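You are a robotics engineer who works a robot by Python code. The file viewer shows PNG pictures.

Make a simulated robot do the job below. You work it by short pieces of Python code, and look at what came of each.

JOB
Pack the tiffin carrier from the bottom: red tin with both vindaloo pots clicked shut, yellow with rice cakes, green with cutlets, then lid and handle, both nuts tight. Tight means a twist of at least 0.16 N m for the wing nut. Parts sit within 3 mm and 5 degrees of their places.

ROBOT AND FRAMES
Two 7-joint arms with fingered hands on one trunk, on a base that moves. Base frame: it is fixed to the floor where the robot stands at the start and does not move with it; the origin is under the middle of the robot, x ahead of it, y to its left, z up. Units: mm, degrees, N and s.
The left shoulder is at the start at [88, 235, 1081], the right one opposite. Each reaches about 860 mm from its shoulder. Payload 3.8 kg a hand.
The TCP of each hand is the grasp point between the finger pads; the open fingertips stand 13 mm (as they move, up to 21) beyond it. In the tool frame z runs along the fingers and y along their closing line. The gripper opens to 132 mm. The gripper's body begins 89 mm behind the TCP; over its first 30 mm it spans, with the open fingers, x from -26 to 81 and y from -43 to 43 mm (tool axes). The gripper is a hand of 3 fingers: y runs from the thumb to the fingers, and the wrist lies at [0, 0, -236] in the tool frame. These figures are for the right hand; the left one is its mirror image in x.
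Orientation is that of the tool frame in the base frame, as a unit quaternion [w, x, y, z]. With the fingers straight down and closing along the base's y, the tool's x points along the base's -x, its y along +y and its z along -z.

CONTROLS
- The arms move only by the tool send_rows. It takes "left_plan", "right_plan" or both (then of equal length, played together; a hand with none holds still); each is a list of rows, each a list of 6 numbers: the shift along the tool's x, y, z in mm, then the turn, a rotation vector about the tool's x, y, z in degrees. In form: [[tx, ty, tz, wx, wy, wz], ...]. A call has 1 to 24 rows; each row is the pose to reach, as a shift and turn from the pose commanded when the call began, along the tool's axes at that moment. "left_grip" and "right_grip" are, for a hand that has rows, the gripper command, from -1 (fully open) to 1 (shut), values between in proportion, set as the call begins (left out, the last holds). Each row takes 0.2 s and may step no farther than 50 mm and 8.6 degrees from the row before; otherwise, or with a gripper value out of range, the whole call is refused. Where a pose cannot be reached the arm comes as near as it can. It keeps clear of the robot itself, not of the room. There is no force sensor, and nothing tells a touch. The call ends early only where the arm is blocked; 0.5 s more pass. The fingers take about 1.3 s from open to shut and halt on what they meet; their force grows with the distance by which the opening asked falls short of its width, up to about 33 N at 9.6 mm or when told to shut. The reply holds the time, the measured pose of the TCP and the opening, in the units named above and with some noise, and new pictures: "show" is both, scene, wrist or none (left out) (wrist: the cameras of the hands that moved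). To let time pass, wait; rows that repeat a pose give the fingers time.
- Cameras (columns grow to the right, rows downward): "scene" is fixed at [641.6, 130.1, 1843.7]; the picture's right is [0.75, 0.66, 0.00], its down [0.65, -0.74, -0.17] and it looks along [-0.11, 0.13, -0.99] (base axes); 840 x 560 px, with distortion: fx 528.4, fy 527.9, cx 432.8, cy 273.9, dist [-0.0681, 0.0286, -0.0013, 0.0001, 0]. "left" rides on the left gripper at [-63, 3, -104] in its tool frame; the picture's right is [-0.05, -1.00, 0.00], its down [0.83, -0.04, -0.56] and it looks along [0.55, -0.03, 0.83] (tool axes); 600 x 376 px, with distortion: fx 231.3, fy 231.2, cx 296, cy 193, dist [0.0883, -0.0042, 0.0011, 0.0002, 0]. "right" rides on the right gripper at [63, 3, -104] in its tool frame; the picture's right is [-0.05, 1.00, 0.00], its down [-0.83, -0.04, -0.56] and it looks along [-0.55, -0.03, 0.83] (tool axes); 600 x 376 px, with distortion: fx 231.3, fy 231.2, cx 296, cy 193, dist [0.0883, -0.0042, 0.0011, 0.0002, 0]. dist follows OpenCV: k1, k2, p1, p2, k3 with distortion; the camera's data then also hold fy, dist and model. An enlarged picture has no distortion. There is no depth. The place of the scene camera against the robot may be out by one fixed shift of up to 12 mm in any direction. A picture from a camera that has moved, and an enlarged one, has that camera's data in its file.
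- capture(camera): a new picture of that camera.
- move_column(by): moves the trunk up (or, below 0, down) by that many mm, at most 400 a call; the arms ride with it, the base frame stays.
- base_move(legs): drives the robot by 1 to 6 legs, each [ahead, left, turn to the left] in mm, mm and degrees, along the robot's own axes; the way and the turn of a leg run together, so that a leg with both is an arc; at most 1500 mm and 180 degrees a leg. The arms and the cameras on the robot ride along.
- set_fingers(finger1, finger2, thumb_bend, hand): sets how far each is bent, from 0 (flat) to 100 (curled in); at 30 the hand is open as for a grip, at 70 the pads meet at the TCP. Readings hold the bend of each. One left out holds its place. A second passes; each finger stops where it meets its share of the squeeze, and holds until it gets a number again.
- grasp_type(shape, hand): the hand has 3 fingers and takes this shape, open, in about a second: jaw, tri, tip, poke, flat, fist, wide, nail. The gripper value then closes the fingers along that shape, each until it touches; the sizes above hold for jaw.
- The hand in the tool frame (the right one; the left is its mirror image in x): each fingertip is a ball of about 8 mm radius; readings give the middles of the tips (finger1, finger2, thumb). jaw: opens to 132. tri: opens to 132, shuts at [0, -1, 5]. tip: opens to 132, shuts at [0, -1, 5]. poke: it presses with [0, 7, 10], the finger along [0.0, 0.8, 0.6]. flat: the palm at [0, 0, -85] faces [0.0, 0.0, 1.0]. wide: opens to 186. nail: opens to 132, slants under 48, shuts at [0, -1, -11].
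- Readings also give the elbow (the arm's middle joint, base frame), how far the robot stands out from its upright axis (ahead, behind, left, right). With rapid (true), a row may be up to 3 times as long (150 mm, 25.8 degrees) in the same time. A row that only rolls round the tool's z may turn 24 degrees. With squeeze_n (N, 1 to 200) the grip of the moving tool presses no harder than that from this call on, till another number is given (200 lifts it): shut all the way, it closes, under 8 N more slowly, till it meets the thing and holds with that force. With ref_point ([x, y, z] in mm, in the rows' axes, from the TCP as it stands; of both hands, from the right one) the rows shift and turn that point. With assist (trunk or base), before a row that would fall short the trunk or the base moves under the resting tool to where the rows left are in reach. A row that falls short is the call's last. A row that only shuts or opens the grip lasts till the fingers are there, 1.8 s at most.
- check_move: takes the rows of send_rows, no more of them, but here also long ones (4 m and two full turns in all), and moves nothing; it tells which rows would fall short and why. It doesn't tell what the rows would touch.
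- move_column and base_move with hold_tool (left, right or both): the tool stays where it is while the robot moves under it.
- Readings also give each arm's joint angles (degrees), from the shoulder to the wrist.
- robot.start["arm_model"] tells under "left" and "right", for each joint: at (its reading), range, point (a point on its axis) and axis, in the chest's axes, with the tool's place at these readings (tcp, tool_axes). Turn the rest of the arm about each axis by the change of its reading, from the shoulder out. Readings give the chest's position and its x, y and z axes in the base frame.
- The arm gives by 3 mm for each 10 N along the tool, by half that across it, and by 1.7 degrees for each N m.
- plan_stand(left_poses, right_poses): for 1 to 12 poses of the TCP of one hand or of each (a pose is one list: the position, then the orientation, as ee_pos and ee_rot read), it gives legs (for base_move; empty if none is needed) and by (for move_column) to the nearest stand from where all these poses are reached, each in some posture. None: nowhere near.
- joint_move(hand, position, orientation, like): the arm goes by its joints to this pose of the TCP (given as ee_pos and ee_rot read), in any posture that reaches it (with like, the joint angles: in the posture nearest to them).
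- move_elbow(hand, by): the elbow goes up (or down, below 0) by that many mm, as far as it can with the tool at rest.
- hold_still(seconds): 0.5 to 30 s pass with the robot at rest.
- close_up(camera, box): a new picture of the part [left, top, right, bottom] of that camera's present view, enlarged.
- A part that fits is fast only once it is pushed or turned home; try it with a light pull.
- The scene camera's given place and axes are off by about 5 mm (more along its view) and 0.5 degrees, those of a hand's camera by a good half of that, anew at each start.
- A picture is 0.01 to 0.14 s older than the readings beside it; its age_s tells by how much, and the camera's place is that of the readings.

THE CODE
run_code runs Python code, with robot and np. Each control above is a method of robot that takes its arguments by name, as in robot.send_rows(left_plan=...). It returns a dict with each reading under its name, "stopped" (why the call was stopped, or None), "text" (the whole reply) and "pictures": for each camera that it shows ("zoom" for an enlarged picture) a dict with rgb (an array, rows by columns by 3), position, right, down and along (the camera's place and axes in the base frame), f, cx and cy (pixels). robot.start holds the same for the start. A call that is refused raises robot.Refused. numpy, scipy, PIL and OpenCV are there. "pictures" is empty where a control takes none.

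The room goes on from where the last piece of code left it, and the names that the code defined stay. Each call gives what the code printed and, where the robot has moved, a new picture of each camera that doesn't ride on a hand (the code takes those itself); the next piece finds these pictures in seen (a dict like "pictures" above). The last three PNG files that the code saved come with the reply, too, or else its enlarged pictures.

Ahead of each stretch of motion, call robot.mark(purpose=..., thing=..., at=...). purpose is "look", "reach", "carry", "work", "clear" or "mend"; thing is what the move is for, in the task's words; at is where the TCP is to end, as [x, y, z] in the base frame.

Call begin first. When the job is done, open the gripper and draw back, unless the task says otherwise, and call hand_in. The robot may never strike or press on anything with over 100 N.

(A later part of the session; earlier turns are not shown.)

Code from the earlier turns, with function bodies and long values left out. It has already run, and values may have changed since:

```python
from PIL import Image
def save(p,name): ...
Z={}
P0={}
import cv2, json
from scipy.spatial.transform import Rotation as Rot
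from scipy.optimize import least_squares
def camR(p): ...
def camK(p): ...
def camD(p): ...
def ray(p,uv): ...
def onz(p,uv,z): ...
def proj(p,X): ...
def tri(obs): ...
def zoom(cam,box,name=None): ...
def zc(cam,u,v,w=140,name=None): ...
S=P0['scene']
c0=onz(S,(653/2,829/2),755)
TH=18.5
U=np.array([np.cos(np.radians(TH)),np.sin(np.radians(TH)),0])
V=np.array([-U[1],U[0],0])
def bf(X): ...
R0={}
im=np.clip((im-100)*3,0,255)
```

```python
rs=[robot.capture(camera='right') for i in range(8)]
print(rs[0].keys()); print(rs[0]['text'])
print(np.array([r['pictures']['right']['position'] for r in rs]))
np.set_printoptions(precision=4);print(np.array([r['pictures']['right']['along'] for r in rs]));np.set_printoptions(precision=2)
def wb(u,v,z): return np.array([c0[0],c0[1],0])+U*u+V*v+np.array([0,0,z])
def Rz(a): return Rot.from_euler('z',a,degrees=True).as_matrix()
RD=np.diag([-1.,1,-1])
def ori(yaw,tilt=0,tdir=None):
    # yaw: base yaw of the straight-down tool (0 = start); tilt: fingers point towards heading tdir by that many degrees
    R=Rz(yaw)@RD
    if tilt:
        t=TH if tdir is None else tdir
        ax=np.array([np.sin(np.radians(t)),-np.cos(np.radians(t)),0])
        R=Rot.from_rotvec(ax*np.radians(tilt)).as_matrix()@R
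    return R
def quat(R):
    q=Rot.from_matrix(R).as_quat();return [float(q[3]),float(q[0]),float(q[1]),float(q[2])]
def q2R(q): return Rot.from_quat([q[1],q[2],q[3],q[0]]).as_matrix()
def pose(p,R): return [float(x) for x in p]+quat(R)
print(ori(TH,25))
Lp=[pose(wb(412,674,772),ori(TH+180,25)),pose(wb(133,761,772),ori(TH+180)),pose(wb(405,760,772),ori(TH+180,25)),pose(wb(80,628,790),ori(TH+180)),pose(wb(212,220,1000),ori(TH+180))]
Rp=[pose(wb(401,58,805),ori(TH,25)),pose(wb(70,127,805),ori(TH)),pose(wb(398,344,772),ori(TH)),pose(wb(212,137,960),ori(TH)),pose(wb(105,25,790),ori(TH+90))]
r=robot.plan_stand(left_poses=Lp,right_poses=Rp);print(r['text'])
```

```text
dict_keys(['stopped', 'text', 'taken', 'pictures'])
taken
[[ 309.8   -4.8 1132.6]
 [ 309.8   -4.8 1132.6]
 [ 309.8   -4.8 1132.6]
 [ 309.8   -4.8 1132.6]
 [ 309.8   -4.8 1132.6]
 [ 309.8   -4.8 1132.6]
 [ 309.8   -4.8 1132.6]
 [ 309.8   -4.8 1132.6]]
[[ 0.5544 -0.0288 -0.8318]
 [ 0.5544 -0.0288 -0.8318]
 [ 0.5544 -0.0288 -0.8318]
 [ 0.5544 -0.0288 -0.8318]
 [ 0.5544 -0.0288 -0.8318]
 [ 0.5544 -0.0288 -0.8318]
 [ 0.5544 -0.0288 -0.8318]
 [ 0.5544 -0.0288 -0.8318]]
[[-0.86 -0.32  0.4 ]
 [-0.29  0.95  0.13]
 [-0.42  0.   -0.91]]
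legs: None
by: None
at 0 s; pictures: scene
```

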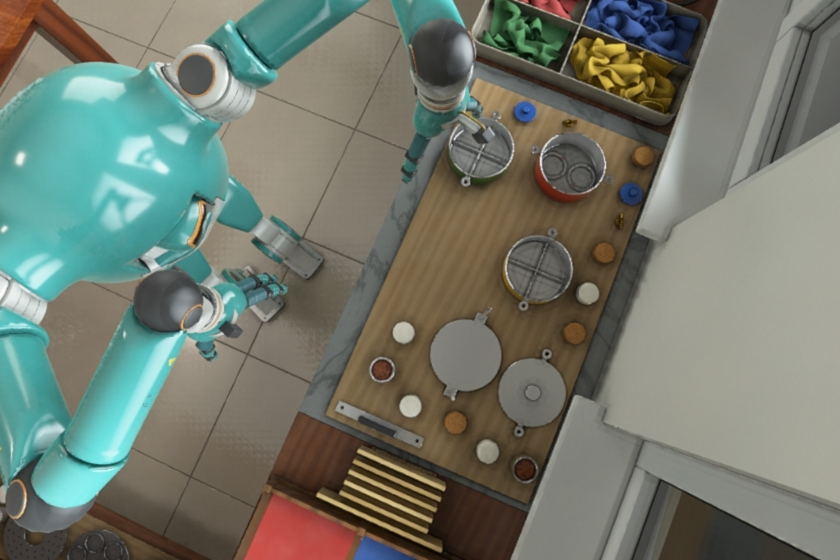

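```python
AM=robot.start['arm_model']
st=dict(robot.start)
def rodr(ax,a):
    x,y,z=ax;c=np.cos(a);s=np.sin(a);C=1-c
    return np.array([[c+x*x*C,x*y*C-z*s,x*z*C+y*s],[y*x*C+z*s,c+y*y*C,y*z*C-x*s],[z*x*C-y*s,z*y*C+x*s,c+z*z*C]])
MM={h:dict(at=np.array(AM[h]['at']),rng=np.array(AM[h]['range']),pt=np.array(AM[h]['point']),ax=np.array(AM[h]['axis'])/np.linalg.norm(AM[h]['axis'],axis=1)[:,None],tcp=np.array(AM[h]['tcp']),R=np.array(AM[h]['tool_axes']).T) for h in AM}
def fk(h,q,full=False):
    m=MM[h];R=np.eye(3);t=np.zeros(3);pts=[];axs=[]
    for i in range(7):
        pts.append(R@m['pt'][i]+t);axs.append(R@m['ax'][i])
        Ri=rodr(m['ax'][i],np.radians(q[i]-m['at'][i]));ti=m['pt'][i]-Ri@m['pt'][i]
        t=R@ti+t;R=R@Ri
    p=R@m['tcp']+t;Rt=R@m['R']
    return (p,Rt,np.array(pts),np.array(axs)) if full else (p,Rt)
def chest(s): return np.array(s['chest position']),np.array(s['chest axes']).T
cp,cR=chest(st)
for h in MM:
    p,R,pts,axs=fk(h,st[h+'_joint angles'],True);print(cR@p+cp,st[h+'_ee_pos'],(cR@R).round(2).tolist());print(pts@cR.T+cp)
def ik(h,p,R,cp,cR,q0,marg=3,it=60):
    pt=cR.T@(np.array(p)-cp);Rt=cR.T@R;q=np.array(q0,float);lo=MM[h]['rng'][:,0]+marg;hi=MM[h]['rng'][:,1]-marg
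    mid=(lo+hi)/2;half=(hi-lo)/2
    for k in range(it):
        pp,RR,pts,axs=fk(h,q,True)
        e=np.r_[pt-pp,200*Rot.from_matrix(Rt@RR.T).as_rotvec()]
        J=np.vstack([np.cross(axs,pp-pts).T,200*axs.T])
        w=np.ones(7)
        for rep in range(2):
            Jw=J*w;Ji=Jw.T@np.linalg.inv(Jw@Jw.T+25*np.eye(6))
            g=-((q-mid)/half)**5*0.15*w if k<it-12 else np.zeros(7)
            dq=w*(Ji@e+(np.eye(7)-Ji@Jw)@g)
            w=np.where(((q<=lo)&(dq<0))|((q>=hi)&(dq>0)),0,w)
        dq=np.degrees(dq);dq*=min(1,20/max(1e-9,abs(dq).max()))
        q=np.clip(q+dq,lo,hi)
    pp,RR=fk(h,q);return q,np.linalg.norm(np.r_[pt-pp,200*Rot.from_matrix(Rt@RR.T).as_rotvec()])
def standchest(u,v,hd=TH,dz=0):
    b=wb(u,v,0);return b+Rz(hd)@np.array([40,0,1073.6+dz]),Rz(hd)@np.array(robot.start['chest axes']).T
Q0={'right':[90,40,-57,80,112,-90,0],'left':[90,40,-57,80,-112,90,0]}
for (ur,vr) in [(-330,380),(-260,380)]:
  cp_,cR_=standchest(ur,vr)
  print('stand',ur,vr)
  for h,PP in (('left',Lp),('right',Rp)):
    for P in PP:
        q,e=ik(h,P[:3],q2R(P[3:]),cp_,cR_,Q0[h]);print(h,bf(P[:3]).round(),q.round(),round(e,1))
```

```text
[ 422.35  397.84 1075.79] [422.4, 397.0, 1076.7] [[-1.0, -0.0, -0.0], [-0.0, 1.0, -0.0], [0.0, -0.0, -1.0]]
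[[  58.26  173.9  1064.59]
 [  87.2   234.6  1080.01]
 [ 110.82  325.21 1104.27]
 [ 189.74  526.63 1175.22]
 [ 272.14  502.62 1225.89]
 [ 422.42  397.98 1312.1 ]
 [ 422.44  397.95 1257.1 ]]
[ 370.95   -8.42 1027.71] [372.2, -8.8, 1028.7] [[-1.0, 0.0, -0.0], [0.0, 1.0, 0.0], [0.0, 0.0, -1.0]]
[[  58.26 -173.9  1064.59]
 [  86.86 -233.3  1085.11]
 [ 176.63 -259.68 1109.58]
 [ 391.12 -294.22 1177.41]
 [ 403.51 -201.61 1212.47]
 [ 371.24   -8.63 1264.11]
 [ 371.13   -8.62 1209.15]]
stand -330 380
left [412. 674. 772.] [  92.   54.  -61.   60. -111.   63.  119.] 0.0
left [133. 761. 772.] [ 67.  89. -49. 108. -92.  79. 127.] 0.0
left [405. 760. 772.] [  88.   60.  -57.   56. -106.   61.  107.] 0.0
left [ 80. 628. 790.] [ 80.  81. -57. 127. -96.  85. 156.] 0.0
left [ 212.  220. 1000.] [139.   1. -75.  22. -78. 102. 142.] 0.0
right [401.  58. 805.] [ 93.  60. -62.  65.  73. -65. -62.] 0.0
right [ 70. 127. 805.] [ 90.  86. -68. 130.  88. -80. -23.] 0.0
right [398. 344. 772.] [113.   9. -75.   5.  88. -83. -70.] 52.3
right [212. 137. 960.] [122.  74. -80.  93. 105. -94. -43.] 0.0
right [105.  25. 790.] [  75.   94.  -57.  117.   90.  -76. -136.] 0.0
stand -260 380
left [412. 674. 772.] [  80.   63.  -51.   84. -119.   69.  130.] 0.0
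left [133. 761. 772.] [ 45.  98. -32. 122. -92.  74. 132.] 0.0
left [405. 760. 772.] [  75.   70.  -47.   81. -112.   65.  119.] 0.0
left [ 80. 628. 790.] [ 65.  83. -43. 141. -99.  89. 164.] 0.0
left [ 212.  220. 1000.] [146.  15. -92.  58. -57.  89. 161.] 0.0
right [401.  58. 805.] [ 88.  72. -62.  88.  71. -65. -49.] 0.0
right [ 70. 127. 805.] [  47.   67.  -14.  141.   81. -112.  -19.] 9.0
right [398. 344. 772.] [109.  21. -73.  35.  85. -85. -53.] 0.0
right [212. 137. 960.] [120.  82. -76. 111. 107. -93. -34.] 0.0
right [105.  25. 790.] [  60.  104.  -47.  131.   90.  -70. -131.] 0.0
at 0 s; pictures: none, as the robot has not moved
```

```python
def oL(az,tilt=0,tdir=None): return ori(TH+az,tilt,None if tdir is None else TH+tdir)       # az: camera azimuth in board frame (0=+u, 90=+v)
def oR(az,tilt=0,tdir=None): return ori(TH+az-180,tilt,None if tdir is None else TH+tdir)
LP={'red':(wb(265,663,800),oL(150)),'redB':(wb(212,220,945),oL(60)),'redB0':(wb(212,220,800),oL(60)),'yel':(wb(281,434,783),oL(60)),'gr':(wb(78,628,783),oL(60)),'grup':(wb(78,628,900),oL(60)),
'blue1':(wb(133,761,770),oL(90)),'blue2':(wb(412,674,770),oL(180,28)),'cut4':(wb(405,760,770),oL(180,25)),'cut2':(wb(399,344,770),oL(135)),'cut3':(wb(399,524,770),oL(135)),
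'lidpress':(wb(212,187,805),oL(90)),'cakefar':(wb(237,245,950),oL(135)),'nutB':(wb(212,302,960),oL(90)),'nutA':(wb(212,138,960),oL(90))}
RP={'pot1':(wb(70,127,785),oR(90)),'pot1up':(wb(70,127,880),oR(90)),'pot2':(wb(401,58,785),oR(180,20)),'potB':(wb(212,253,880),oR(270)),'rice1':(wb(79,211,775),oR(135)),'rice3':(wb(322,62,775),oR(135)),
'lid':(wb(364,201,770),oR(135)),'lidB':(wb(212,220,975),oR(135)),'handle':(wb(105,25,790),oR(180)),'handleB':(wb(212,220,990),oR(90)),'cut2':(wb(399,344,770),oR(135))}
def margin(h,q): r=MM[h]['rng'];return np.minimum(q-r[:,0],r[:,1]-q).min()
for (ur,vr) in [(-300,300),(-260,300),(-260,250),(-300,250)]:
  cp_,cR_=standchest(ur,vr);print('stand',ur,vr)
  for h,PP in (('left',LP),('right',RP)):
    out=[]
    for k,(p,R) in PP.items():
        q,e=ik(h,p,R,cp_,cR_,Q0[h]);out.append('%s:%d%s'%(k,margin(h,q),'' if e<1 else '(E%d)'%e))
    print('  ',h,' '.join(out))
for ks,kr in [(['redB','blue2','cut4','cut2','gr','nutA'],['pot1','pot2','lidB','potB']),(['redB','blue2','cut4','cut2','gr'],['pot2','lidB']),(['redB','blue2','cut4','cut2','gr'],[])]:
    kw=dict(left_poses=[pose(*LP[k]) for k in ks])
    if kr: kw['right_poses']=[pose(*RP[k]) for k in kr]
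    r=robot.plan_stand(**kw);print(r['text'])
```

```text
stand -300 300
   left red:33 redB:26 redB0:35 yel:36 gr:13 grup:14 blue1:38 blue2:51 cut4:54 cut2:23(E26) cut3:25 lidpress:34 cakefar:25 nutB:26 nutA:22
   right pot1:9 pot1up:8 pot2:45 potB:28 rice1:17 rice3:33 lid:31 lidB:22 handle:16 handleB:21 cut2:3(E54)
stand -260 300
   left red:33 redB:27 redB0:36 yel:36 gr:6 grup:7 blue1:31 blue2:48 cut4:54 cut2:32 cut3:33 lidpress:35 cakefar:28 nutB:27 nutA:24
   right pot1:3 pot1up:3(E46) pot2:45 potB:29 rice1:10 rice3:34 lid:32 lidB:23 handle:7 handleB:22 cut2:3(E18)
stand -260 250
   left red:33 redB:28 redB0:36 yel:36 gr:11 grup:11 blue1:36 blue2:53 cut4:55 cut2:33 cut3:33 lidpress:35 cakefar:28 nutB:26 nutA:26
   right pot1:5 pot1up:4 pot2:44 potB:29 rice1:16 rice3:34 lid:32 lidB:23 handle:7 handleB:22 cut2:3(E41)
stand -300 250
   left red:33 redB:27 redB0:35 yel:36 gr:18 grup:18 blue1:44 blue2:56 cut4:43 cut2:23(E13) cut3:23 lidpress:35 cakefar:26 nutB:26 nutA:24
   right pot1:12 pot1up:11 pot2:44 potB:28 rice1:23 rice3:33 lid:30 lidB:22 handle:15 handleB:21 cut2:3(E76)
legs: [[225.0, 0.0, 0.0], [0.0, 0.0, 15.0]]
by: -100.0
legs: [[225.0, 0.0, 0.0], [0.0, 0.0, 15.0]]
by: -100.0
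legs: [[150.0, 75.0, 0.0], [0.0, 0.0, -15.0]]
by: -100.0
at 0 s; pictures: scene
```

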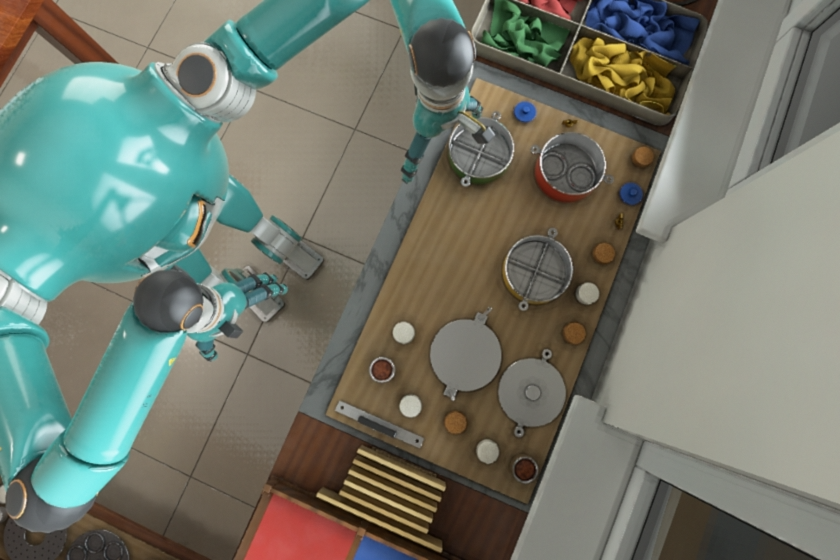

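```python
from scipy.ndimage import map_coordinates, gaussian_filter
def rays(p,uvs):
    uvs=np.array(uvs,float).reshape(-1,1,2)
    n=cv2.undistortPointsIter(uvs,camK(p),camD(p),None,None,(cv2.TERM_CRITERIA_COUNT|cv2.TERM_CRITERIA_EPS,50,1e-9))[:,0]
    return np.c_[n,np.ones(len(n))]
def onzs(p,uvs,z):
    d=rays(p,uvs)@camR(p).T;o=np.array(p['position'],float);return o+d*((z-o[2])/d[:,2])[:,None]
def zat(cam,X,size,name=None,ref=None):
    # enlarged picture about the 3D point X, 'size' mm high
    p=ref or robot.capture(camera=cam)['pictures'][cam]
    uv=proj(p,X)[0];dist=(np.array(X)-p['position'])@camR(p)[:,2]
    H,W=p['rgb'].shape[:2];h=min(H,max(size*p['f']/dist,H/6));w=h*W/H
    u=np.clip(uv[0],w/2,W-w/2);v=np.clip(uv[1],h/2,H-h/2)
    return zoom(cam,[u-w/2,v-h/2,u+w/2,v+h/2],name)
def edges(p,c,r,dr=2.0,a0=0,a1=360,n=90,pol=0,sig=1.0,ch=None):
    im=p['rgb'].astype(float)
    if ch is not None: im=(im@np.array(ch,float))[...,None]
    im=gaussian_filter(im,(sig,sig,0))
    A=np.radians(np.linspace(a0,a1,n,endpoint=(a1-a0)<360));rr=np.linspace(r-dr,r+dr,61)
    X=np.stack([c[0]+np.outer(np.cos(A),rr),c[1]+np.outer(np.sin(A),rr),np.full((n,61),float(c[2]))],-1)
    uv=proj(p,X.reshape(-1,3)).reshape(n,61,2)
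    val=np.stack([map_coordinates(im[...,k],[uv[...,1],uv[...,0]],order=1,cval=np.nan) for k in range(im.shape[2])],-1)
    g=np.gradient(val,axis=1)
    g=np.linalg.norm(g,axis=2) if pol==0 else pol*g.sum(2)
    g=gaussian_filter(np.nan_to_num(g),(0,1.5))
    out=[];st_=[]
    for i in range(n):
        if np.isnan(val[i]).any(): continue
        k=int(np.argmax(g[i]))
        if k<2 or k>58: continue
        den=g[i,k-1]-2*g[i,k]+g[i,k+1];o=0.5*(g[i,k-1]-g[i,k+1])/den if den<0 else 0
        out.append(uv[i,k]+o*(uv[i,k+1]-uv[i,k-1])/2);st_.append(g[i,k])
    out=np.array(out);st_=np.array(st_)
    return out[st_>0.25*np.median(st_)] if len(out) else out
def fitc(p,c,r,dr=2.0,fixr=False,its=2,**kw):
    c=np.array(c,float)
    for it in range(its):
        E=edges(p,c,r,dr,**kw);X=onzs(p,E,c[2])
        f=lambda x:np.hypot(X[:,0]-x[0],X[:,1]-x[1])-(r if fixr else x[2])
        s=least_squares(f,[c[0],c[1],r],loss='soft_l1',f_scale=0.3)
        s=least_squares(f,s.x,loss='cauchy',f_scale=0.15)
        c[:2]=s.x[:2];r=r if fixr else s.x[2];dr=max(0.9,dr*0.5)
    res=f(s.x);ok=abs(res)<0.4
    return dict(c=c,r=r,E=E[ok],n=int(ok.sum()),rms=float(np.sqrt(np.mean(res[ok]**2))) if ok.any() else 9,p=p)
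def draw(p,circles=(),pts=(),scale=1,crop=None):
    im=np.ascontiguousarray(p['rgb']).copy()
    if scale!=1: im=cv2.resize(im,None,fx=scale,fy=scale,interpolation=cv2.INTER_CUBIC)
    A=np.radians(np.arange(0,360,6))
    for c,r in circles:
        for q in proj(p,np.c_[c[0]+r*np.cos(A),c[1]+r*np.sin(A),np.full(len(A),float(c[2]))])[::(1 if r>15 else 3)]:
            if abs(q).max()<1e4: cv2.circle(im,(int(round(((q[0]+.5)*scale-.5)*16)),int(round(((q[1]+.5)*scale-.5)*16))),14,(255,0,255),-1,cv2.LINE_AA,4)
    for X in pts:
        q=(proj(p,X)[0]+.5)*scale-.5
        if abs(q).max()<1e4: cv2.drawMarker(im,(int(round(q[0])),int(round(q[1]))),(0,255,0),cv2.MARKER_CROSS,11,1)
    return im
def tile(ims,name,cols=2):
    h=max(i.shape[0] for i in ims);w=max(i.shape[1] for i in ims);rows=(len(ims)+cols-1)//cols
    o=np.zeros((rows*h,cols*w,3),np.uint8)
    for k,i in enumerate(ims): o[k//cols*h:k//cols*h+i.shape[0],k%cols*w:k%cols*w+i.shape[1]]=i
    Image.fromarray(o).save(name+'.png')
def cropat(im,p,X,half=100,scale=1):
    q=(proj(p,X)[0]*scale).astype(int);im=np.pad(im,((half,half),(half,half),(0,0)))
    q=np.clip(q,0,[im.shape[1]-2*half,im.shape[0]-2*half]);return im[q[1]:q[1]+2*half,q[0]:q[0]+2*half]
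R0['base']=(R0['rodA']+R0['rodB'])/2;R0['red']=(R0['redE1']+R0['redE2'])/2;R0['yel']=(R0['yelE1']+R0['yelE2'])/2;R0['gr']=(R0['grE1']+R0['grE2'])/2;R0['handle']=(R0['h1']+R0['h2'])/2
SZ={k:zat('scene',R0[k],100,ref=S) for k in R0}
RZ0={k:zat('right',R0[k],100,ref=P0['right']) for k in ['h1','h2','pot1','pot2','rice1','rice2','rice3','cut1','lid','lidE1','rodAt','rodA','base']}
LZ0={k:zat('left',R0[k],100,ref=P0['left']) for k in ['grE1','grE2','blue1']}
F={};ims=[]
for k,r,dr,pol in [('pot1',25,2,-1),('pot2',25,2,-1),('rice1',21,2,0),('rice2',21,2,0),('rice3',21,2,0),('rice4',21,2,0),('cut1',21,2,0),('cut2',21,2,0),('cut3',21,2,0),('cut4',21,2,0),('yelE1',9,1.5,-1),('yelE2',9,1.5,-1),('redE1',9,1.5,-1),('redE2',9,1.5,-1),('grE1',9,1.5,-1),('grE2',9,1.5,-1),('lidE1',9,1.5,-1),('lidE2',9,1.5,-1),('h1',4,1.5,1),('h2',4,1.5,1),('blue1',7,1.5,-1),('blue2',7,1.5,-1),('rodAt',3,1.2,-1),('rodBt',3,1.2,-1)]:
    f=F[k]=fitc(SZ[k],R0[k],r,dr,pol=pol);print(k,f['c'],round(f['r'],2),f['n'],round(f['rms'],2))
    ims.append(cropat(draw(SZ[k],[(f['c'],f['r'])]),SZ[k],f['c']))
tile(ims,'z1',6)
for k,r in [('red',68),('yel',68),('gr',68),('base',72.5),('lid',68.5)]:
    c=R0[k].copy()
    if k=='lid': c[2]=761
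    f=F[k]=fitc(SZ[k],c,r,3,pol=-1,n=180);print(k,f['c'],round(f['r'],2),f['n'],round(f['rms'],2))
```

```text
pot1 [573.52  55.34 791.  ] 24.46 85 0.13
pot2 [908.66  95.14 791.  ] 24.65 90 0.09
rice1 [556.57 138.21 781.  ] 22.1 90 0.16
rice2 [662.35  39.99 781.  ] 22.06 83 0.16
rice3 [833.04  73.31 781.  ] 22.19 50 0.21
rice4 [785.81 446.11 781.  ] 22.01 54 0.11
cut1 [749.73  74.22 777.  ] 21.68 67 0.12
cut2 [816.36 364.94 777.  ] 22.05 54 0.2
cut3 [759.98 536.88 777.  ] 20.56 81 0.11
cut4 [692.75 763.24 777.  ] 20.52 90 0.09
yelE1 [701.46 335.41 798.  ] 9.48 78 0.12
yelE2 [650.38 490.63 798.  ] 9.65 71 0.17
redE1 [511.05 599.22 815.  ] 9.39 70 0.19
redE2 [666.5  650.58 815.  ] 9.7 51 0.08
grE1 [446.08 455.11 798.  ] 9.46 74 0.12
grE2 [398.28 611.86 798.  ] 9.59 51 0.11
lidE1 [856.99 142.21 773.  ] 9.58 90 0.1
lidE2 [801.2  296.42 773.  ] 9.52 90 0.08
h1 [562.03 -55.77 759.  ] 3.84 90 0.06
h2 [718.12  -4.86 759.  ] 3.83 90 0.07
blue1 [432.88 676.92 775.  ] 6.54 82 0.17
blue2 [724.19 682.87 775.  ] 6.94 89 0.15
rodAt [704.02 109.32 940.  ] 3.23 85 0.14
rodBt [653.09 264.58 940.  ] 3.29 67 0.2
red [588.5  627.95 815.  ] 68.26 150 0.11
yel [676.1  414.66 798.  ] 68.2 155 0.1
gr [420.87 535.59 798.  ] 68.19 126 0.1
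base [679.26 188.04 763.  ] 72.12 154 0.1
lid [829.03 219.28 761.  ] 67.92 159 0.1
at 0 s; pictures: z1.png
```

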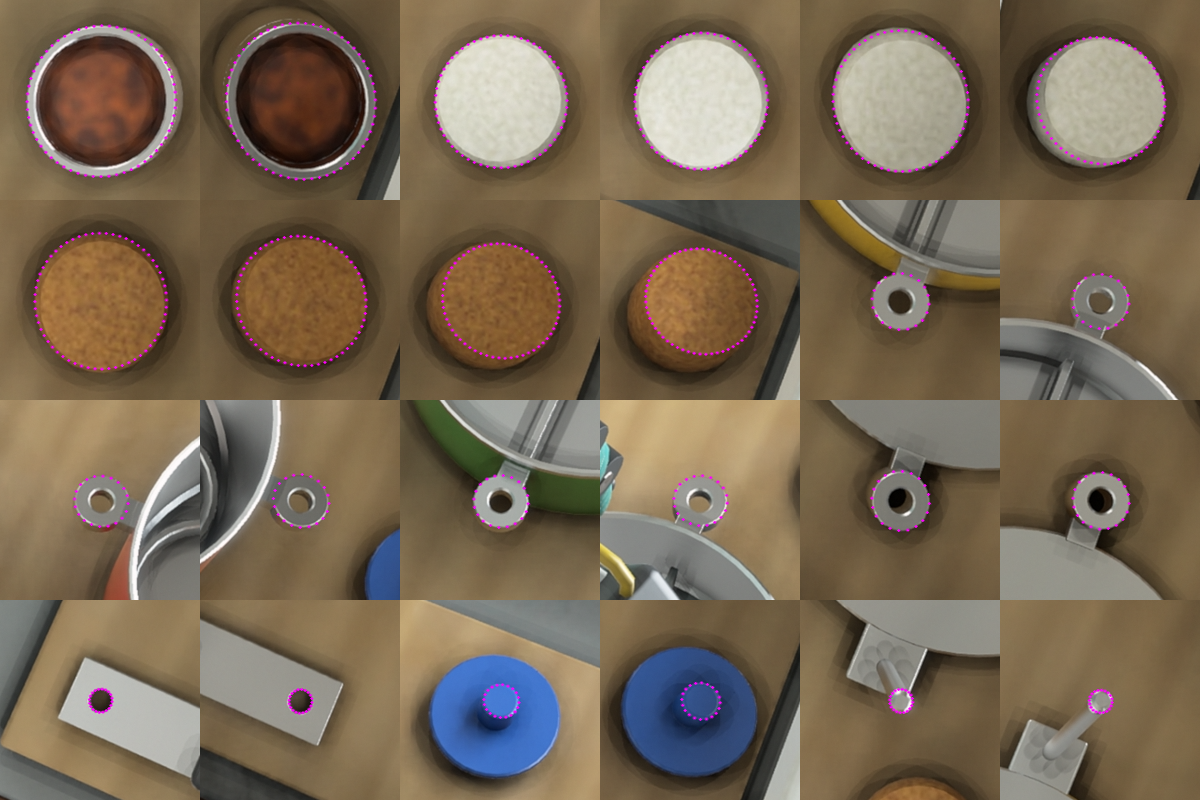

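```python
LOG=[]
def upd(r):
    global st
    for k,v in r.items():
        if k not in('pictures','text'): st[k]=v
    LOG.append({k:v for k,v in r.items() if k!='pictures'})
    if r.get('stopped'): print('STOPPED:',r['stopped'])
    return r
robot.mark(purpose='reach',thing='red tin',at=[481,581,1077])
r=upd(robot.base_move(legs=[[214,39,18.2]]));print(r['text'])
P1={c:robot.capture(camera=c)['pictures'][c] for c in ['left','right']}
for c in P1: Image.fromarray(P1[c]['rgb']).resize((1200,752),Image.LANCZOS).save(c+'.png')
```

```text
STOPPED: stopped in leg 1: the robot was blocked (the scanner: something stands in the base's way); the commanded pose is now the measured one
clock: 6.0
left_ee_pos: [489.2, 567.1, 1075.8]
left_ee_rot: [0.0, -0.143, 0.99, 0.0]
left_width: 132.1
left_shape: jaw
left_bend: [30.0, 30.0, 30.0]
left_fingertips: [[-12.2, 73.4, 4.8], [11.8, 74.0, 4.5], [0.9, -74.9, 4.4]]
left_joint angles: [111.9, 100.7, -52.3, 101.3, -67.8, 115.2, -55.1]
left_elbow: [228.3, 625.6, 1177.2]
right_ee_pos: [557.1, 163.5, 1028.6]
right_ee_rot: [0.0, -0.143, 0.99, 0.001]
right_width: 132.0
right_shape: jaw
right_bend: [30.0, 30.0, 30.0]
right_fingertips: [[11.8, 74.3, 5.7], [-12.1, 73.3, 4.8], [-0.6, -75.3, 4.0]]
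right_joint angles: [126.8, 44.0, -57.9, 110.1, 112.1, -104.7, 9.6]
right_elbow: [655.1, -106.2, 1178.9]
trunk travel left (down, up): [-375.0, 107.0]
robot x, y, heading: [196.7, 66.1, 16.6]
stands out: [510.0, 280.0, 595.0, 356.0]
chest position: [237.3, 78.4, 1074.3]
chest axes: [[0.8562, 0.2532, -0.4503], [-0.2836, 0.9589, 0.0], [0.4318, 0.1277, 0.8929]]
stopped in leg 1: the robot was blocked (the scanner: something stands in the base's way); the commanded pose is now the measured one
at 6 s; pictures: scene, left.png, right.png
```

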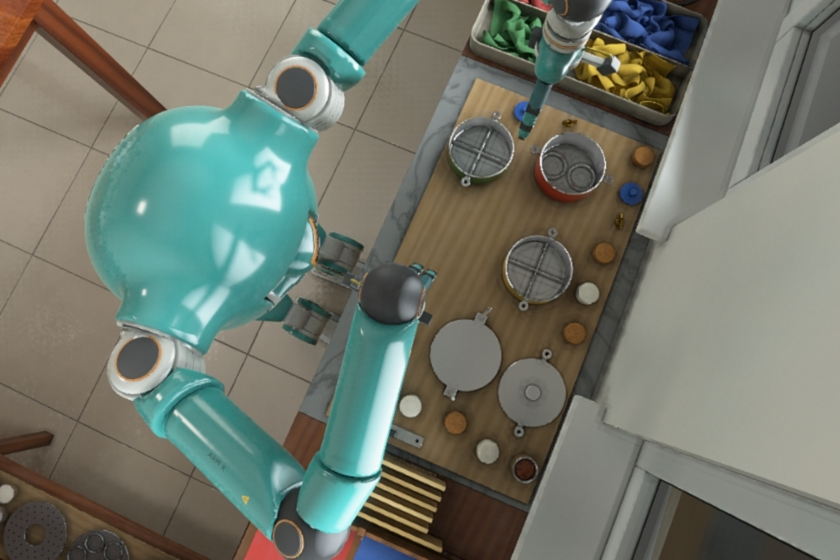

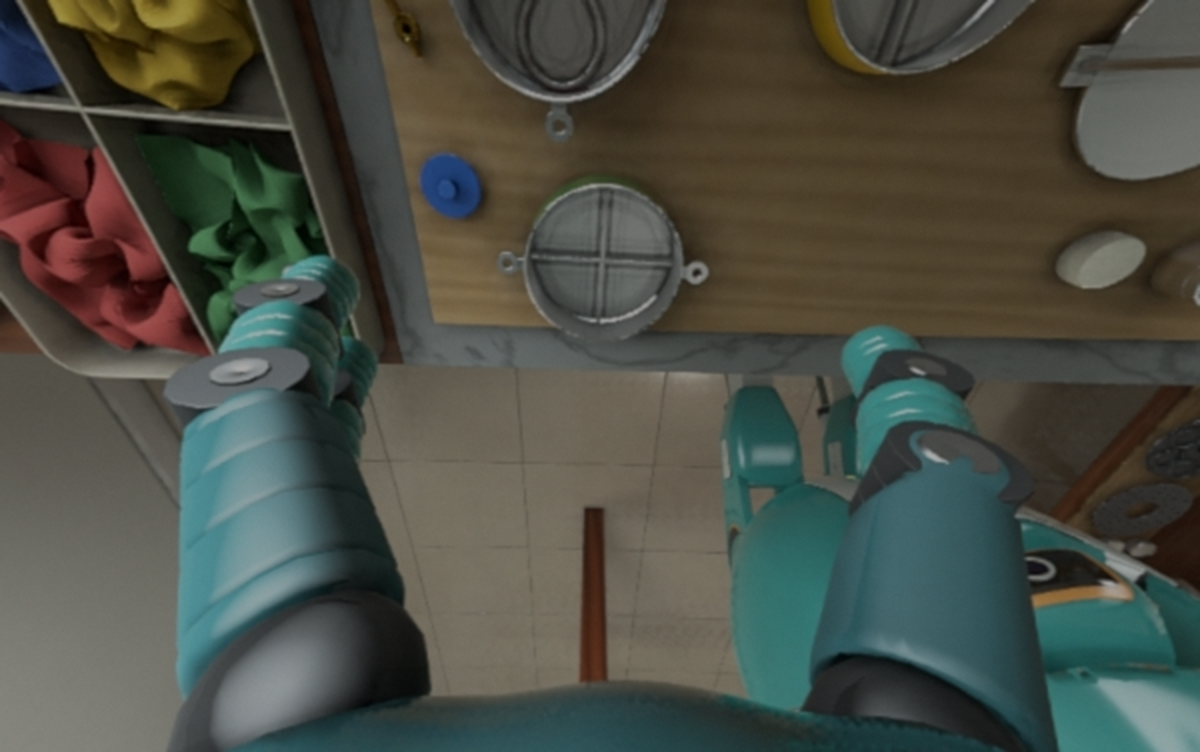

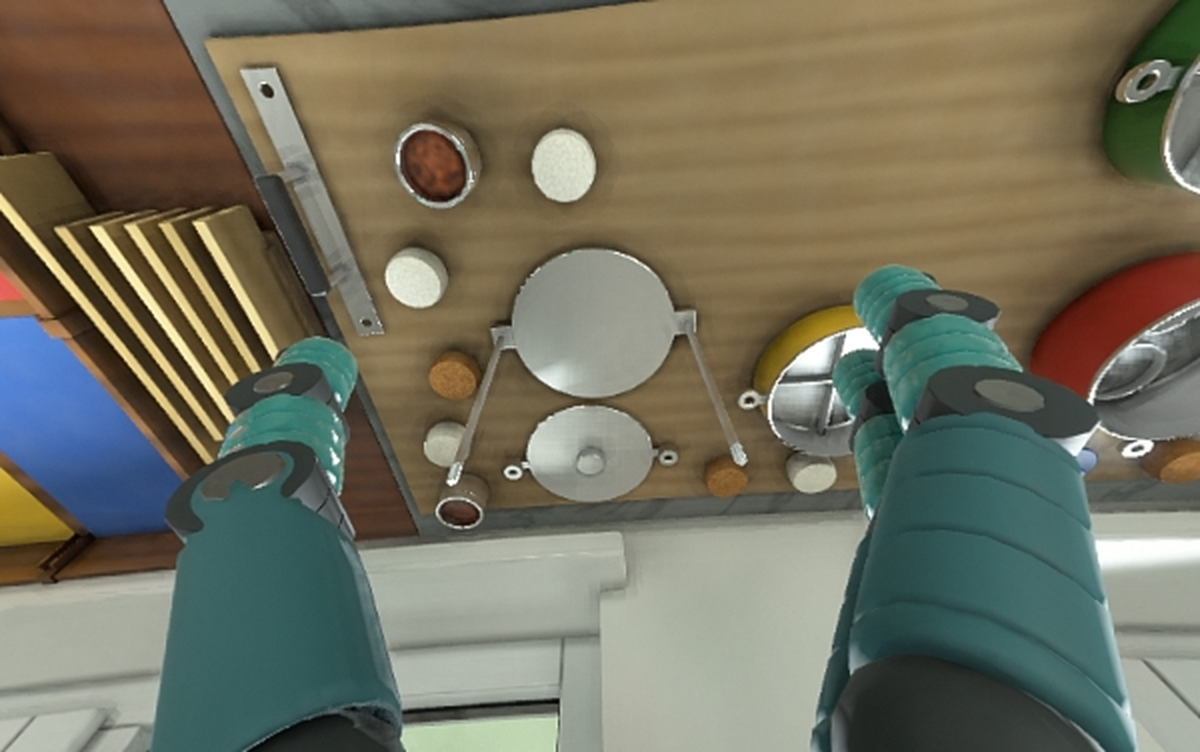

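```python
CAL={c:np.zeros(6) for c in ['scene','left','right']}   # camera-frame rotation (deg) and shift (mm)
PN={}  # per-pose noise corrections
def cor(p,cam,x=None,n=None):
    x=CAL[cam] if x is None else x
    if n is not None: x=x+n
    R=camR(p);q=dict(p);R2=R@Rot.from_rotvec(np.radians(x[:3])).as_matrix()
    q['position']=np.array(p['position'],float)+R@x[3:];q['right'],q['down'],q['along']=R2.T;q['raw']=p.get('raw',p);return q
RZ1={k:zat('right',R0[k],70,ref=P1['right']) for k in ['h1','h2','pot1','pot2','rice1','rice2','rice3','cut1','lidE1','lidE2','rodAt','rodBt','yelE1','grE1','redE2','cut2','rice4']}
RZ1['base']=zat('right',R0['base'],170,ref=P1['right']);RZ1['lid']=zat('right',R0['lid'],170,ref=P1['right'])
LZ1={k:zat('left',R0[k],70,ref=P1['left']) for k in ['grE1','grE2','blue1','redE1','nut1','rice1']}
LZ1['gr']=zat('left',R0['gr'],170,ref=P1['left']);LZ1['red']=zat('left',R0['red'],170,ref=P1['left'])
SZ1={k:zat('scene',R0[k],100,ref=S) for k in ['gr','grE1','grE2']}
tile([cropat(draw(RZ1[k],pts=[R0[k]]),RZ1[k],R0[k],150) for k in ['h1','h2','pot1','pot2','lidE1','lidE2','rodAt','rodBt','yelE1','grE1','redE2','rice2']],'z1',4)
tile([draw(LZ1[k],pts=[R0[k]]) for k in ['gr','blue1','redE1','nut1']],'z2',2)
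```

```text
at 6 s; pictures: z1.png, z2.png
```

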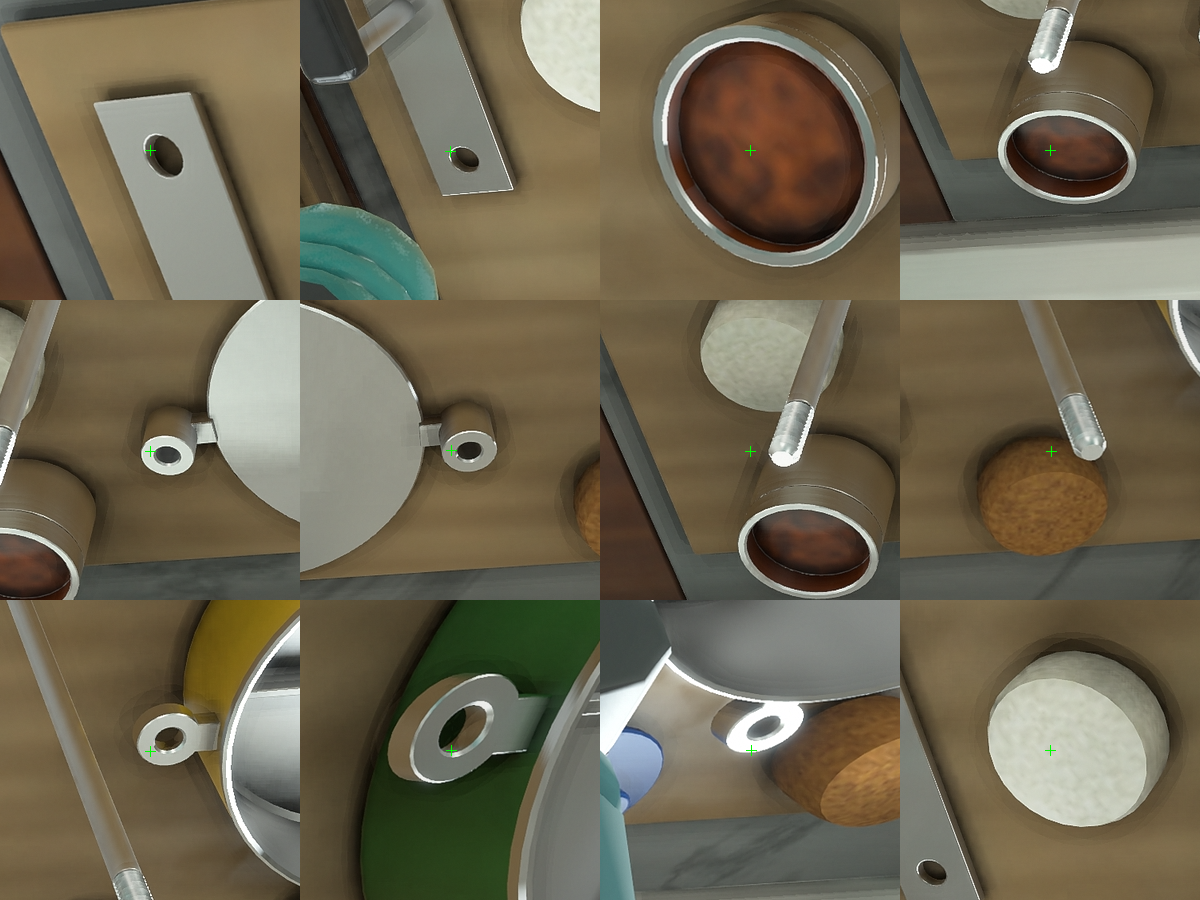

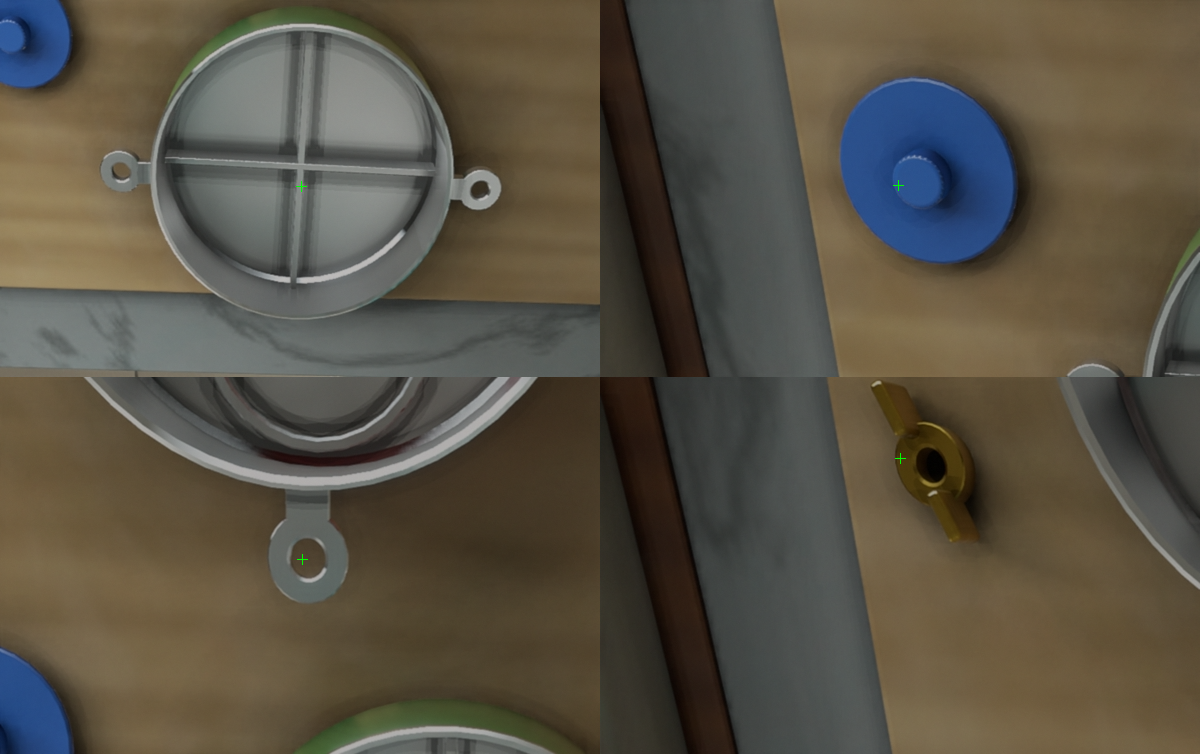

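```python
OBS=[]  # name, cam, poseid, raw picture, uv, sigma(mm at object)
def addo(name,cam,pid,p,uv,sig=0.25):
    p=p.get('raw',p);OBS.append((name,cam,pid,{k:v for k,v in p.items() if k!='rgb'},rays(p,[uv])[0],sig))
chk=[]
def addc(name,cam,pid,p,uv,z,r,dr=1.5,sig=0.25,**kw):
    f=fitc(p,onz(p,uv,z),r,dr,**kw);addo(name,cam,pid,p,proj(p,f['c'])[0],sig)
    chk.append(cropat(draw(p,[(f['c'],f['r'])]),p,f['c'],100));print(name,cam,pid,f['c'],round(f['r'],2),f['n'],round(f['rms'],2));return f
def cuv(p,k,xy): return proj(p,R0[k])[0].astype(int)+np.array(xy)-150
for k in ['h1','h2','pot1','pot2','lidE1','lidE2','yelE1','yelE2','redE1','redE2','base','lid','red','yel']:
    addo(k,'scene',None,SZ[k],proj(SZ[k],F[k]['c'])[0],0.4 if 'E' in k else 0.25)
for k in ['grE1','grE2']: addc(k,'scene',None,SZ1[k],proj(SZ1[k],R0[k])[0],798,9.5,pol=-1,sig=0.4)
addc('gr','scene',None,SZ1['gr'],proj(SZ1['gr'],F['gr']['c'])[0],798,68,pol=-1)
addc('blue1d','scene',None,SZ['blue1'],proj(SZ['blue1'],R0['blue1'])[0]+[-6,16],763,24.5,3,pol=-1,ch=[-1,0,1],sig=0.5)
for k,xy,z,r,pol in [('h1',(163,155),759,3.8,1),('h2',(164,159),759,3.8,1),('pot1',(167,146),791,24.5,-1),('pot2',(168,157),791,24.5,-1),('lidE1',(168,155),773,9.5,-1),('lidE2',(169,151),773,9.5,-1),('yelE1',(169,139),798,9.5,-1),('grE1',(165,128),798,9.5,-1)]:
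    addc(k,'right','r1',RZ1[k],cuv(RZ1[k],k,xy),z,r,pol=pol)
addo('redE2','right','r1',RZ1['redE2'],cuv(RZ1['redE2'],'redE2',(165,125)),0.8)
addo('rodAt','right','r1',RZ1['rodAt'],cuv(RZ1['rodAt'],'rodAt',(184,158)),0.5)
addo('rodBt','right','r1',RZ1['rodBt'],cuv(RZ1['rodBt'],'rodBt',(191,152)),0.5)
for k in ['rodAt','rodBt']: addo(k,'scene',None,SZ[k],proj(SZ[k],F[k]['c'])[0],0.5)
addo('rodAt','right','r0',Z['r2'],(311,356),0.7)
addc('base','right','r1',RZ1['base'],proj(RZ1['base'],F['base']['c']+[0,5,0])[0],763,72,5,pol=-1)
addc('lid','right','r1',RZ1['lid'],proj(RZ1['lid'],F['lid']['c']+[0,5,0])[0],761,68,5,pol=-1)
for k,pp,uv,z,r,pol in [('h1','r1',(111.5,113.5),759,3.8,1),('h2','r1',(221.5,322),759,3.8,1),('pot1','r1',(339.5,157),791,24.5,-1),('pot2','r2',(174.5,286),791,24.5,-1),('lidE1','r2',(245,213),773,9.5,-1)]:
    addc(k,'right','r0',Z[pp],uv,z,r,pol=pol,sig=0.35)
addc('grE1','left','l1',LZ1['grE1'],proj(LZ1['grE1'],onz(LZ1['gr'],(481,189),798))[0],798,9.5,pol=-1)
addc('grE2','left','l1',LZ1['grE2'],proj(LZ1['grE2'],onz(LZ1['gr'],(120,171),798))[0],798,9.5,pol=0)
addc('gr','left','l1',LZ1['gr'],(301,172),802,68,3,pol=-1)
addc('redE1','left','l1',LZ1['redE1'],(308,183),815,9.5,pol=0)
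addc('blue1d','left','l1',LZ1['blue1'],(328,170),763,24.5,2,pol=-1,ch=[-1,0,1])
addc('grE1','left','l0',Z['lg'],(458,160),798,9.5,pol=-1,sig=0.35)
addc('grE2','left','l0',Z['lg'],(193,233),798,9.5,pol=0,sig=0.35)
addc('gr','left','l0',Z['lg'],(316,184),802,68,3,pol=-1,sig=0.35)
addc('blue1d','left','l0',Z['lg'],(93,150),763,24.5,2,pol=-1,ch=[-1,0,1],sig=0.35)
tile(chk,'z1',7);chk=[]
X3={k:R0[k].copy() for k in R0};X3['blue1d']=R0['blue1']-[0,0,12]
PRI=[]  # extra constraints: functions of X dict
PRI.append(lambda X:[(X['h1'][2]-X['h2'][2])/.2,(X['pot1'][2]-X['pot2'][2])/.2,(X['lidE1'][2]-X['lidE2'][2])/.2,(X['rodAt'][2]-X['rodBt'][2])/.2,(X['grE1'][2]-X['grE2'][2])/.2,(X['yelE1'][2]-X['yelE2'][2])/.2,(X['redE1'][2]-X['redE2'][2])/.2,(X['yelE1'][2]-X['grE1'][2])/.5])
for a,b,c in [('grE1','grE2','gr'),('yelE1','yelE2','yel'),('redE1','redE2','red'),('lidE1','lidE2','lid'),('rodAt','rodBt','base')]:
    PRI.append(lambda X,a=a,b=b,c=c:list(((X[a]+X[b])/2-X[c])[:2]/.3)+[(np.linalg.norm(X[a]-X[b])-np.linalg.norm(X['h1']-X['h2']))/.3])
def bundle(verbose=True):
    names=sorted({o[0] for o in OBS});pids=sorted({o[2] for o in OBS if o[2]});cams=['scene','left','right']
    x0=np.r_[np.concatenate([CAL[c] for c in cams]),np.concatenate([PN.get(p,np.zeros(6)) for p in pids]),np.concatenate([X3[n] for n in names])]
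    Rs=np.array([camR(o[3]) for o in OBS]);Ps=np.array([o[3]['position'] for o in OBS],float);N=np.array([o[4] for o in OBS]);sg=np.array([o[5] for o in OBS])
    ci=np.array([cams.index(o[1]) for o in OBS]);pi=np.array([pids.index(o[2]) if o[2] else len(pids) for o in OBS]);ni=np.array([names.index(o[0]) for o in OBS])
    cs=np.array([[.5,.5,.5,8,8,9],[.3,.3,.3,2.5,2.5,3.5],[.3,.3,.3,2.5,2.5,3.5]]);ps=np.array([.08,.08,.08,.45,.45,.45])
    def un(x): return x[:18].reshape(3,6),x[18:18+6*len(pids)].reshape(-1,6),x[18+6*len(pids):].reshape(-1,3)
    def ro(x):
        C,P,X=un(x);d=C[ci]+np.vstack([P,np.zeros(6)])[pi]
        Xc=np.einsum('nji,nj->ni',Rs,X[ni]-Ps)-d[:,3:]
        Xc=Rot.from_rotvec(np.radians(d[:,:3])).inv().apply(Xc)
        return Xc[:,:2]-N[:,:2]*Xc[:,2:]
    def f(x):
        C,P,X=un(x);Xd=dict(zip(names,X));e=ro(x)/sg[:,None];e=np.sign(e)*np.sqrt(2*2*(np.sqrt(1+e**2/2)-1))
        return np.r_[e.ravel(),(C/cs).ravel(),(P/ps).ravel(),((X-np.array([X3[n] for n in names]))/30).ravel(),np.concatenate([g(Xd) for g in PRI])]
    s=least_squares(f,x0);C,P,X=un(s.x);sd=np.sqrt(np.diag(np.linalg.inv(s.jac.T@s.jac)));sC,sP,sX=un(sd)
    for i,c in enumerate(cams): CAL[c]=C[i];print(c,C[i],sC[i])
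    for i,p in enumerate(pids): PN[p]=P[i]
    for i,n in enumerate(names):
        X3[n]=X[i]
        if verbose: print(n,X[i],sX[i],bf(X[i]))
    e=ro(s.x);print('rms',np.sqrt((e**2).mean()).round(2),[(o[0],o[2],e[i].round(1).tolist()) for i,o in enumerate(OBS) if np.linalg.norm(e[i])>0.8])
bundle();print(PN)
```

```text
grE1 scene None [446.08 455.15 798.  ] 9.49 74 0.12
grE2 scene None [398.21 611.84 798.  ] 9.67 48 0.11
gr scene None [420.87 535.6  798.  ] 68.21 74 0.1
blue1d scene None [432.53 676.88 763.  ] 24.54 86 0.12
h1 right r1 [562.7  -53.06 759.  ] 3.96 90 0.06
h2 right r1 [719.83  -0.79 759.  ] 3.96 90 0.08
pot1 right r1 [573.38  59.06 791.  ] 24.66 87 0.1
pot2 right r1 [912.21 101.39 791.  ] 24.8 88 0.17
lidE1 right r1 [857.53 148.42 773.  ] 9.45 90 0.17
lidE2 right r1 [799.54 302.8  773.  ] 9.55 87 0.12
yelE1 right r1 [696.19 339.14 798.  ] 9.35 70 0.11
grE1 right r1 [442.52 454.5  798.  ] 9.32 75 0.08
base right r1 [678.59 193.2  763.  ] 72.53 80 0.15
lid right r1 [828.11 225.53 761.  ] 68.34 64 0.19
h1 right r0 [561.53 -50.17 759.  ] 3.76 87 0.14
h2 right r0 [718.42   1.93 759.  ] 4.07 90 0.15
pot1 right r0 [572.35  61.47 791.  ] 24.57 90 0.15
pot2 right r0 [909.03 103.57 791.  ] 24.62 60 0.2
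lidE1 right r0 [854.15 149.67 773.  ] 9.48 70 0.19
grE1 left l1 [447.31 457.23 798.  ] 9.21 75 0.11
grE2 left l1 [401.88 610.54 798.  ] 9.15 85 0.17
gr left l1 [427.23 534.73 802.  ] 67.46 27 0.18
redE1 left l1 [512.05 598.41 815.  ] 9.21 75 0.19
blue1d left l1 [434.74 671.59 763.  ] 24.26 90 0.09
grE1 left l0 [444.82 452.97 798.  ] 9.38 73 0.14
grE2 left l0 [399.37 605.55 798.  ] 9.33 61 0.15
gr left l0 [425.92 529.21 802.  ] 67.74 18 0.17
blue1d left l0 [433.24 669.8  763.  ] 24.06 85 0.18
scene [-0.15 -0.25  0.12  5.26 -5.68  4.59] [0.12 0.13 0.16 2.94 2.78 3.47]
left [-0.06 -0.21 -0.24 -2.5   1.18 -2.46] [0.24 0.18 0.18 1.72 1.98 2.17]
right [ 0.15 -0.06  0.47 -2.   -0.32  2.09] [0.09 0.13 0.15 1.91 1.87 2.19]
base [676.94 190.53 763.25] [2.28 2.   2.66] [210.78 222.59 763.25]
blue1d [432.09 676.74 763.57] [1.92 1.9  2.86] [132.86 761.36 763.57]
gr [420.65 537.35 795.13] [1.77 1.66 2.67] [ 77.79 632.81 795.13]
grE1 [443.81 458.8  791.85] [1.77 1.63 2.53] [ 74.83 550.97 791.85]
grE2 [396.6  615.45 791.85] [1.79 1.75 2.53] [ 79.76 714.5  791.85]
h1 [559.84 -52.27 759.87] [2.32 2.36 2.62] [ 22.69  29.49 759.87]
h2 [715.41  -1.66 759.89] [2.58 2.4  2.61] [186.28  28.13 759.89]
lid [826.43 221.59 759.59] [2.68 2.21 2.62] [362.41 204.61 759.59]
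lidE1 [854.22 144.68 772.06] [2.82 2.35 2.58] [364.36 122.86 772.06]
lidE2 [798.61 298.54 772.05] [2.56 2.11 2.58] [360.44 286.41 772.05]
pot1 [571.48  58.51 791.73] [2.18 2.11 2.54] [ 68.89 130.86 791.73]
pot2 [905.35  97.82 791.75] [3.   2.5  2.54] [397.97  62.2  791.75]
red [587.28 628.61 814.13] [2.06 1.91 2.76] [264.76 666.48 814.13]
redE1 [509.43 603.13 807.92] [1.88 1.75 2.65] [182.85 667.02 807.92]
redE2 [664.94 654.07 807.92] [2.24 2.08 2.65] [346.49 665.99 807.92]
rodAt [702.24 112.78 939.31] [2.42 2.13 2.32] [210.11 140.84 939.31]
rodBt [651.46 268.18 939.31] [2.17 1.87 2.32] [211.26 304.31 939.31]
yel [674.18 416.28 797.76] [2.19 1.89 3.07] [279.81 437.55 797.76]
yelE1 [699.64 338.6  791.84] [2.28 1.92 2.53] [279.3  355.8  791.84]
yelE2 [648.7  493.98 791.83] [2.15 1.87 2.54] [280.29 519.32 791.83]
rms 0.43 [('gr', None, [0.3, 1.0]), ('gr', 'l1', [-0.3, 1.8]), ('gr', 'l0', [0.3, 3.4])]
{'l0': array([-0.  ,  0.01, -0.01,  0.02,  0.01, -0.  ]), 'l1': array([-0.  , -0.02, -0.01, -0.1 ,  0.03, -0.04]), 'r0': array([-0.06,  0.01, -0.02,  0.08,  0.25, -0.03]), 'r1': array([ 0.07, -0.01,  0.05, -0.14, -0.26,  0.06])}
at 6 s; pictures: z1.png
```

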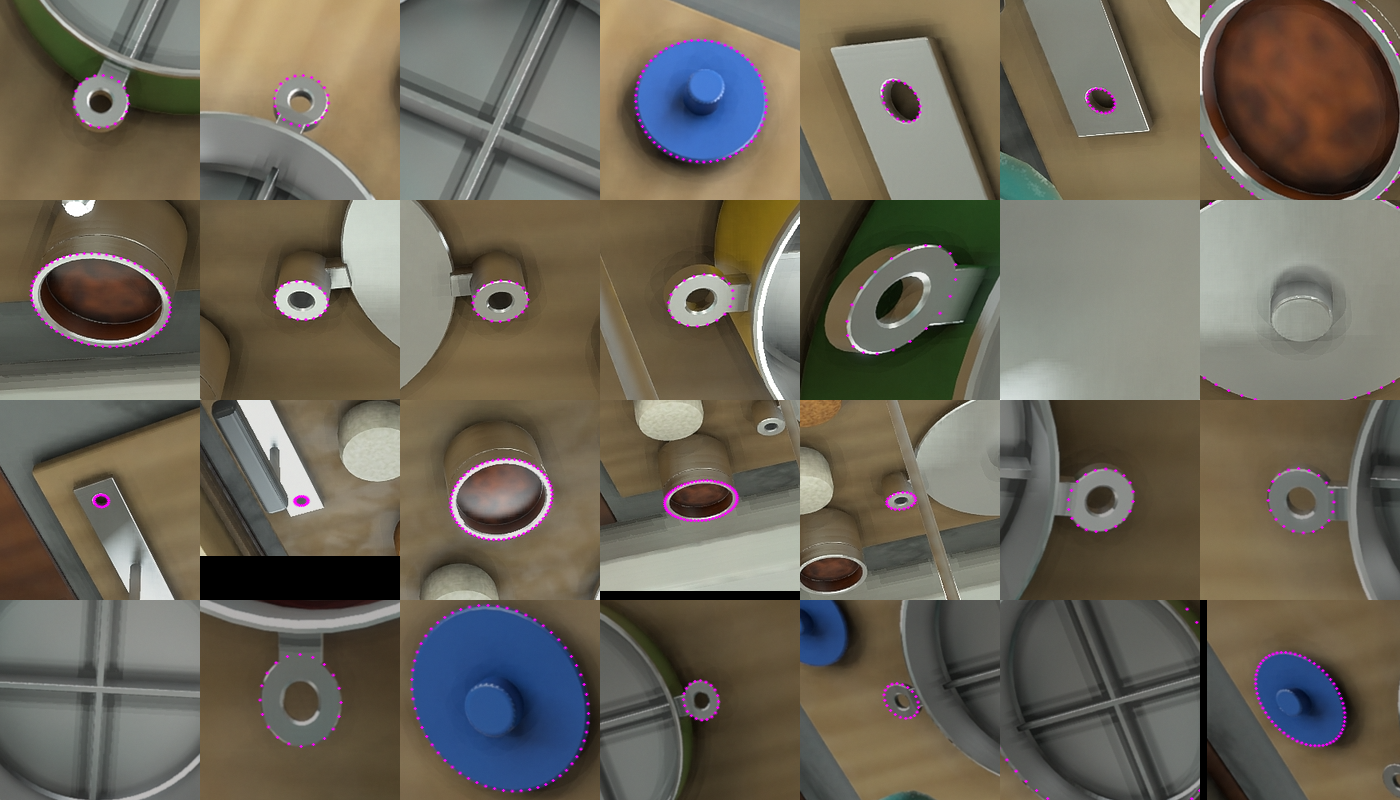

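```python
OBS[:]=[o for o in OBS if not(o[0]=='gr' and o[1]=='left')]
def tool(h,s=None):
    s=s or st; return np.array(s[h+'_ee_pos'],float),q2R(s[h+'_ee_rot'])
CAMT={'left':(np.array([-63,3,-104.]),),'right':(np.array([63,3,-104.]),)}
for h,P in (('left',P0),('left',P1),('right',P0),('right',P1)):
    p,R=tool(h,robot.start if P is P0 else st);print(h,R.T@(P[h]['position']-p),(R.T@camR(P[h])).T.round(4).tolist())
def sphere_pts(p,C,r,n=40):
    d=C-p['position'];D=np.linalg.norm(d);d/=D;a=np.cross(d,[0,0,1.]);a/=np.linalg.norm(a);b=np.cross(d,a)
    rr=r*np.sqrt(1-(r/D)**2);A=np.linspace(0,2*np.pi,n,endpoint=False)
    return C-d*r*r/D+rr*(np.outer(np.cos(A),a)+np.outer(np.sin(A),b))
ims=[];TZ={}
for h in ['left','right']:
    p,R=tool(h)
    for i,t in enumerate(st[h+'_fingertips']):
        C=p+R@np.array(t);z=zat(h,C,30,ref=P1[h]);TZ[h,i]=(z,C);zc_=cor(z,h)
        im=z['rgb'].copy()
        for q in proj(zc_,sphere_pts(zc_,C,8)): cv2.circle(im,(int(round(q[0])),int(round(q[1]))),1,(255,0,255),-1)
        ims.append(cropat(im,z,C,180))
tile(ims,'z1',3)
```

```text
left [ -64.01    4.67 -104.9 ] [[-0.0516, -0.9987, -0.0014], [0.8305, -0.0422, -0.5554], [0.5546, -0.0298, 0.8316]]
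left [ -64.03    2.17 -105.8 ] [[-0.0539, -0.9985, 0.0009], [0.8303, -0.0453, -0.5555], [0.5547, -0.0292, 0.8315]]
right [  62.62    3.96 -103.77] [[-0.0506, 0.9987, 0.0001], [-0.8296, -0.0419, -0.5568], [-0.5561, -0.0282, 0.8306]]
right [  63.66    3.78 -104.61] [[-0.0526, 0.9986, 0.0025], [-0.8293, -0.0423, -0.5572], [-0.5563, -0.0313, 0.8304]]
at 6 s; pictures: z1.png
```

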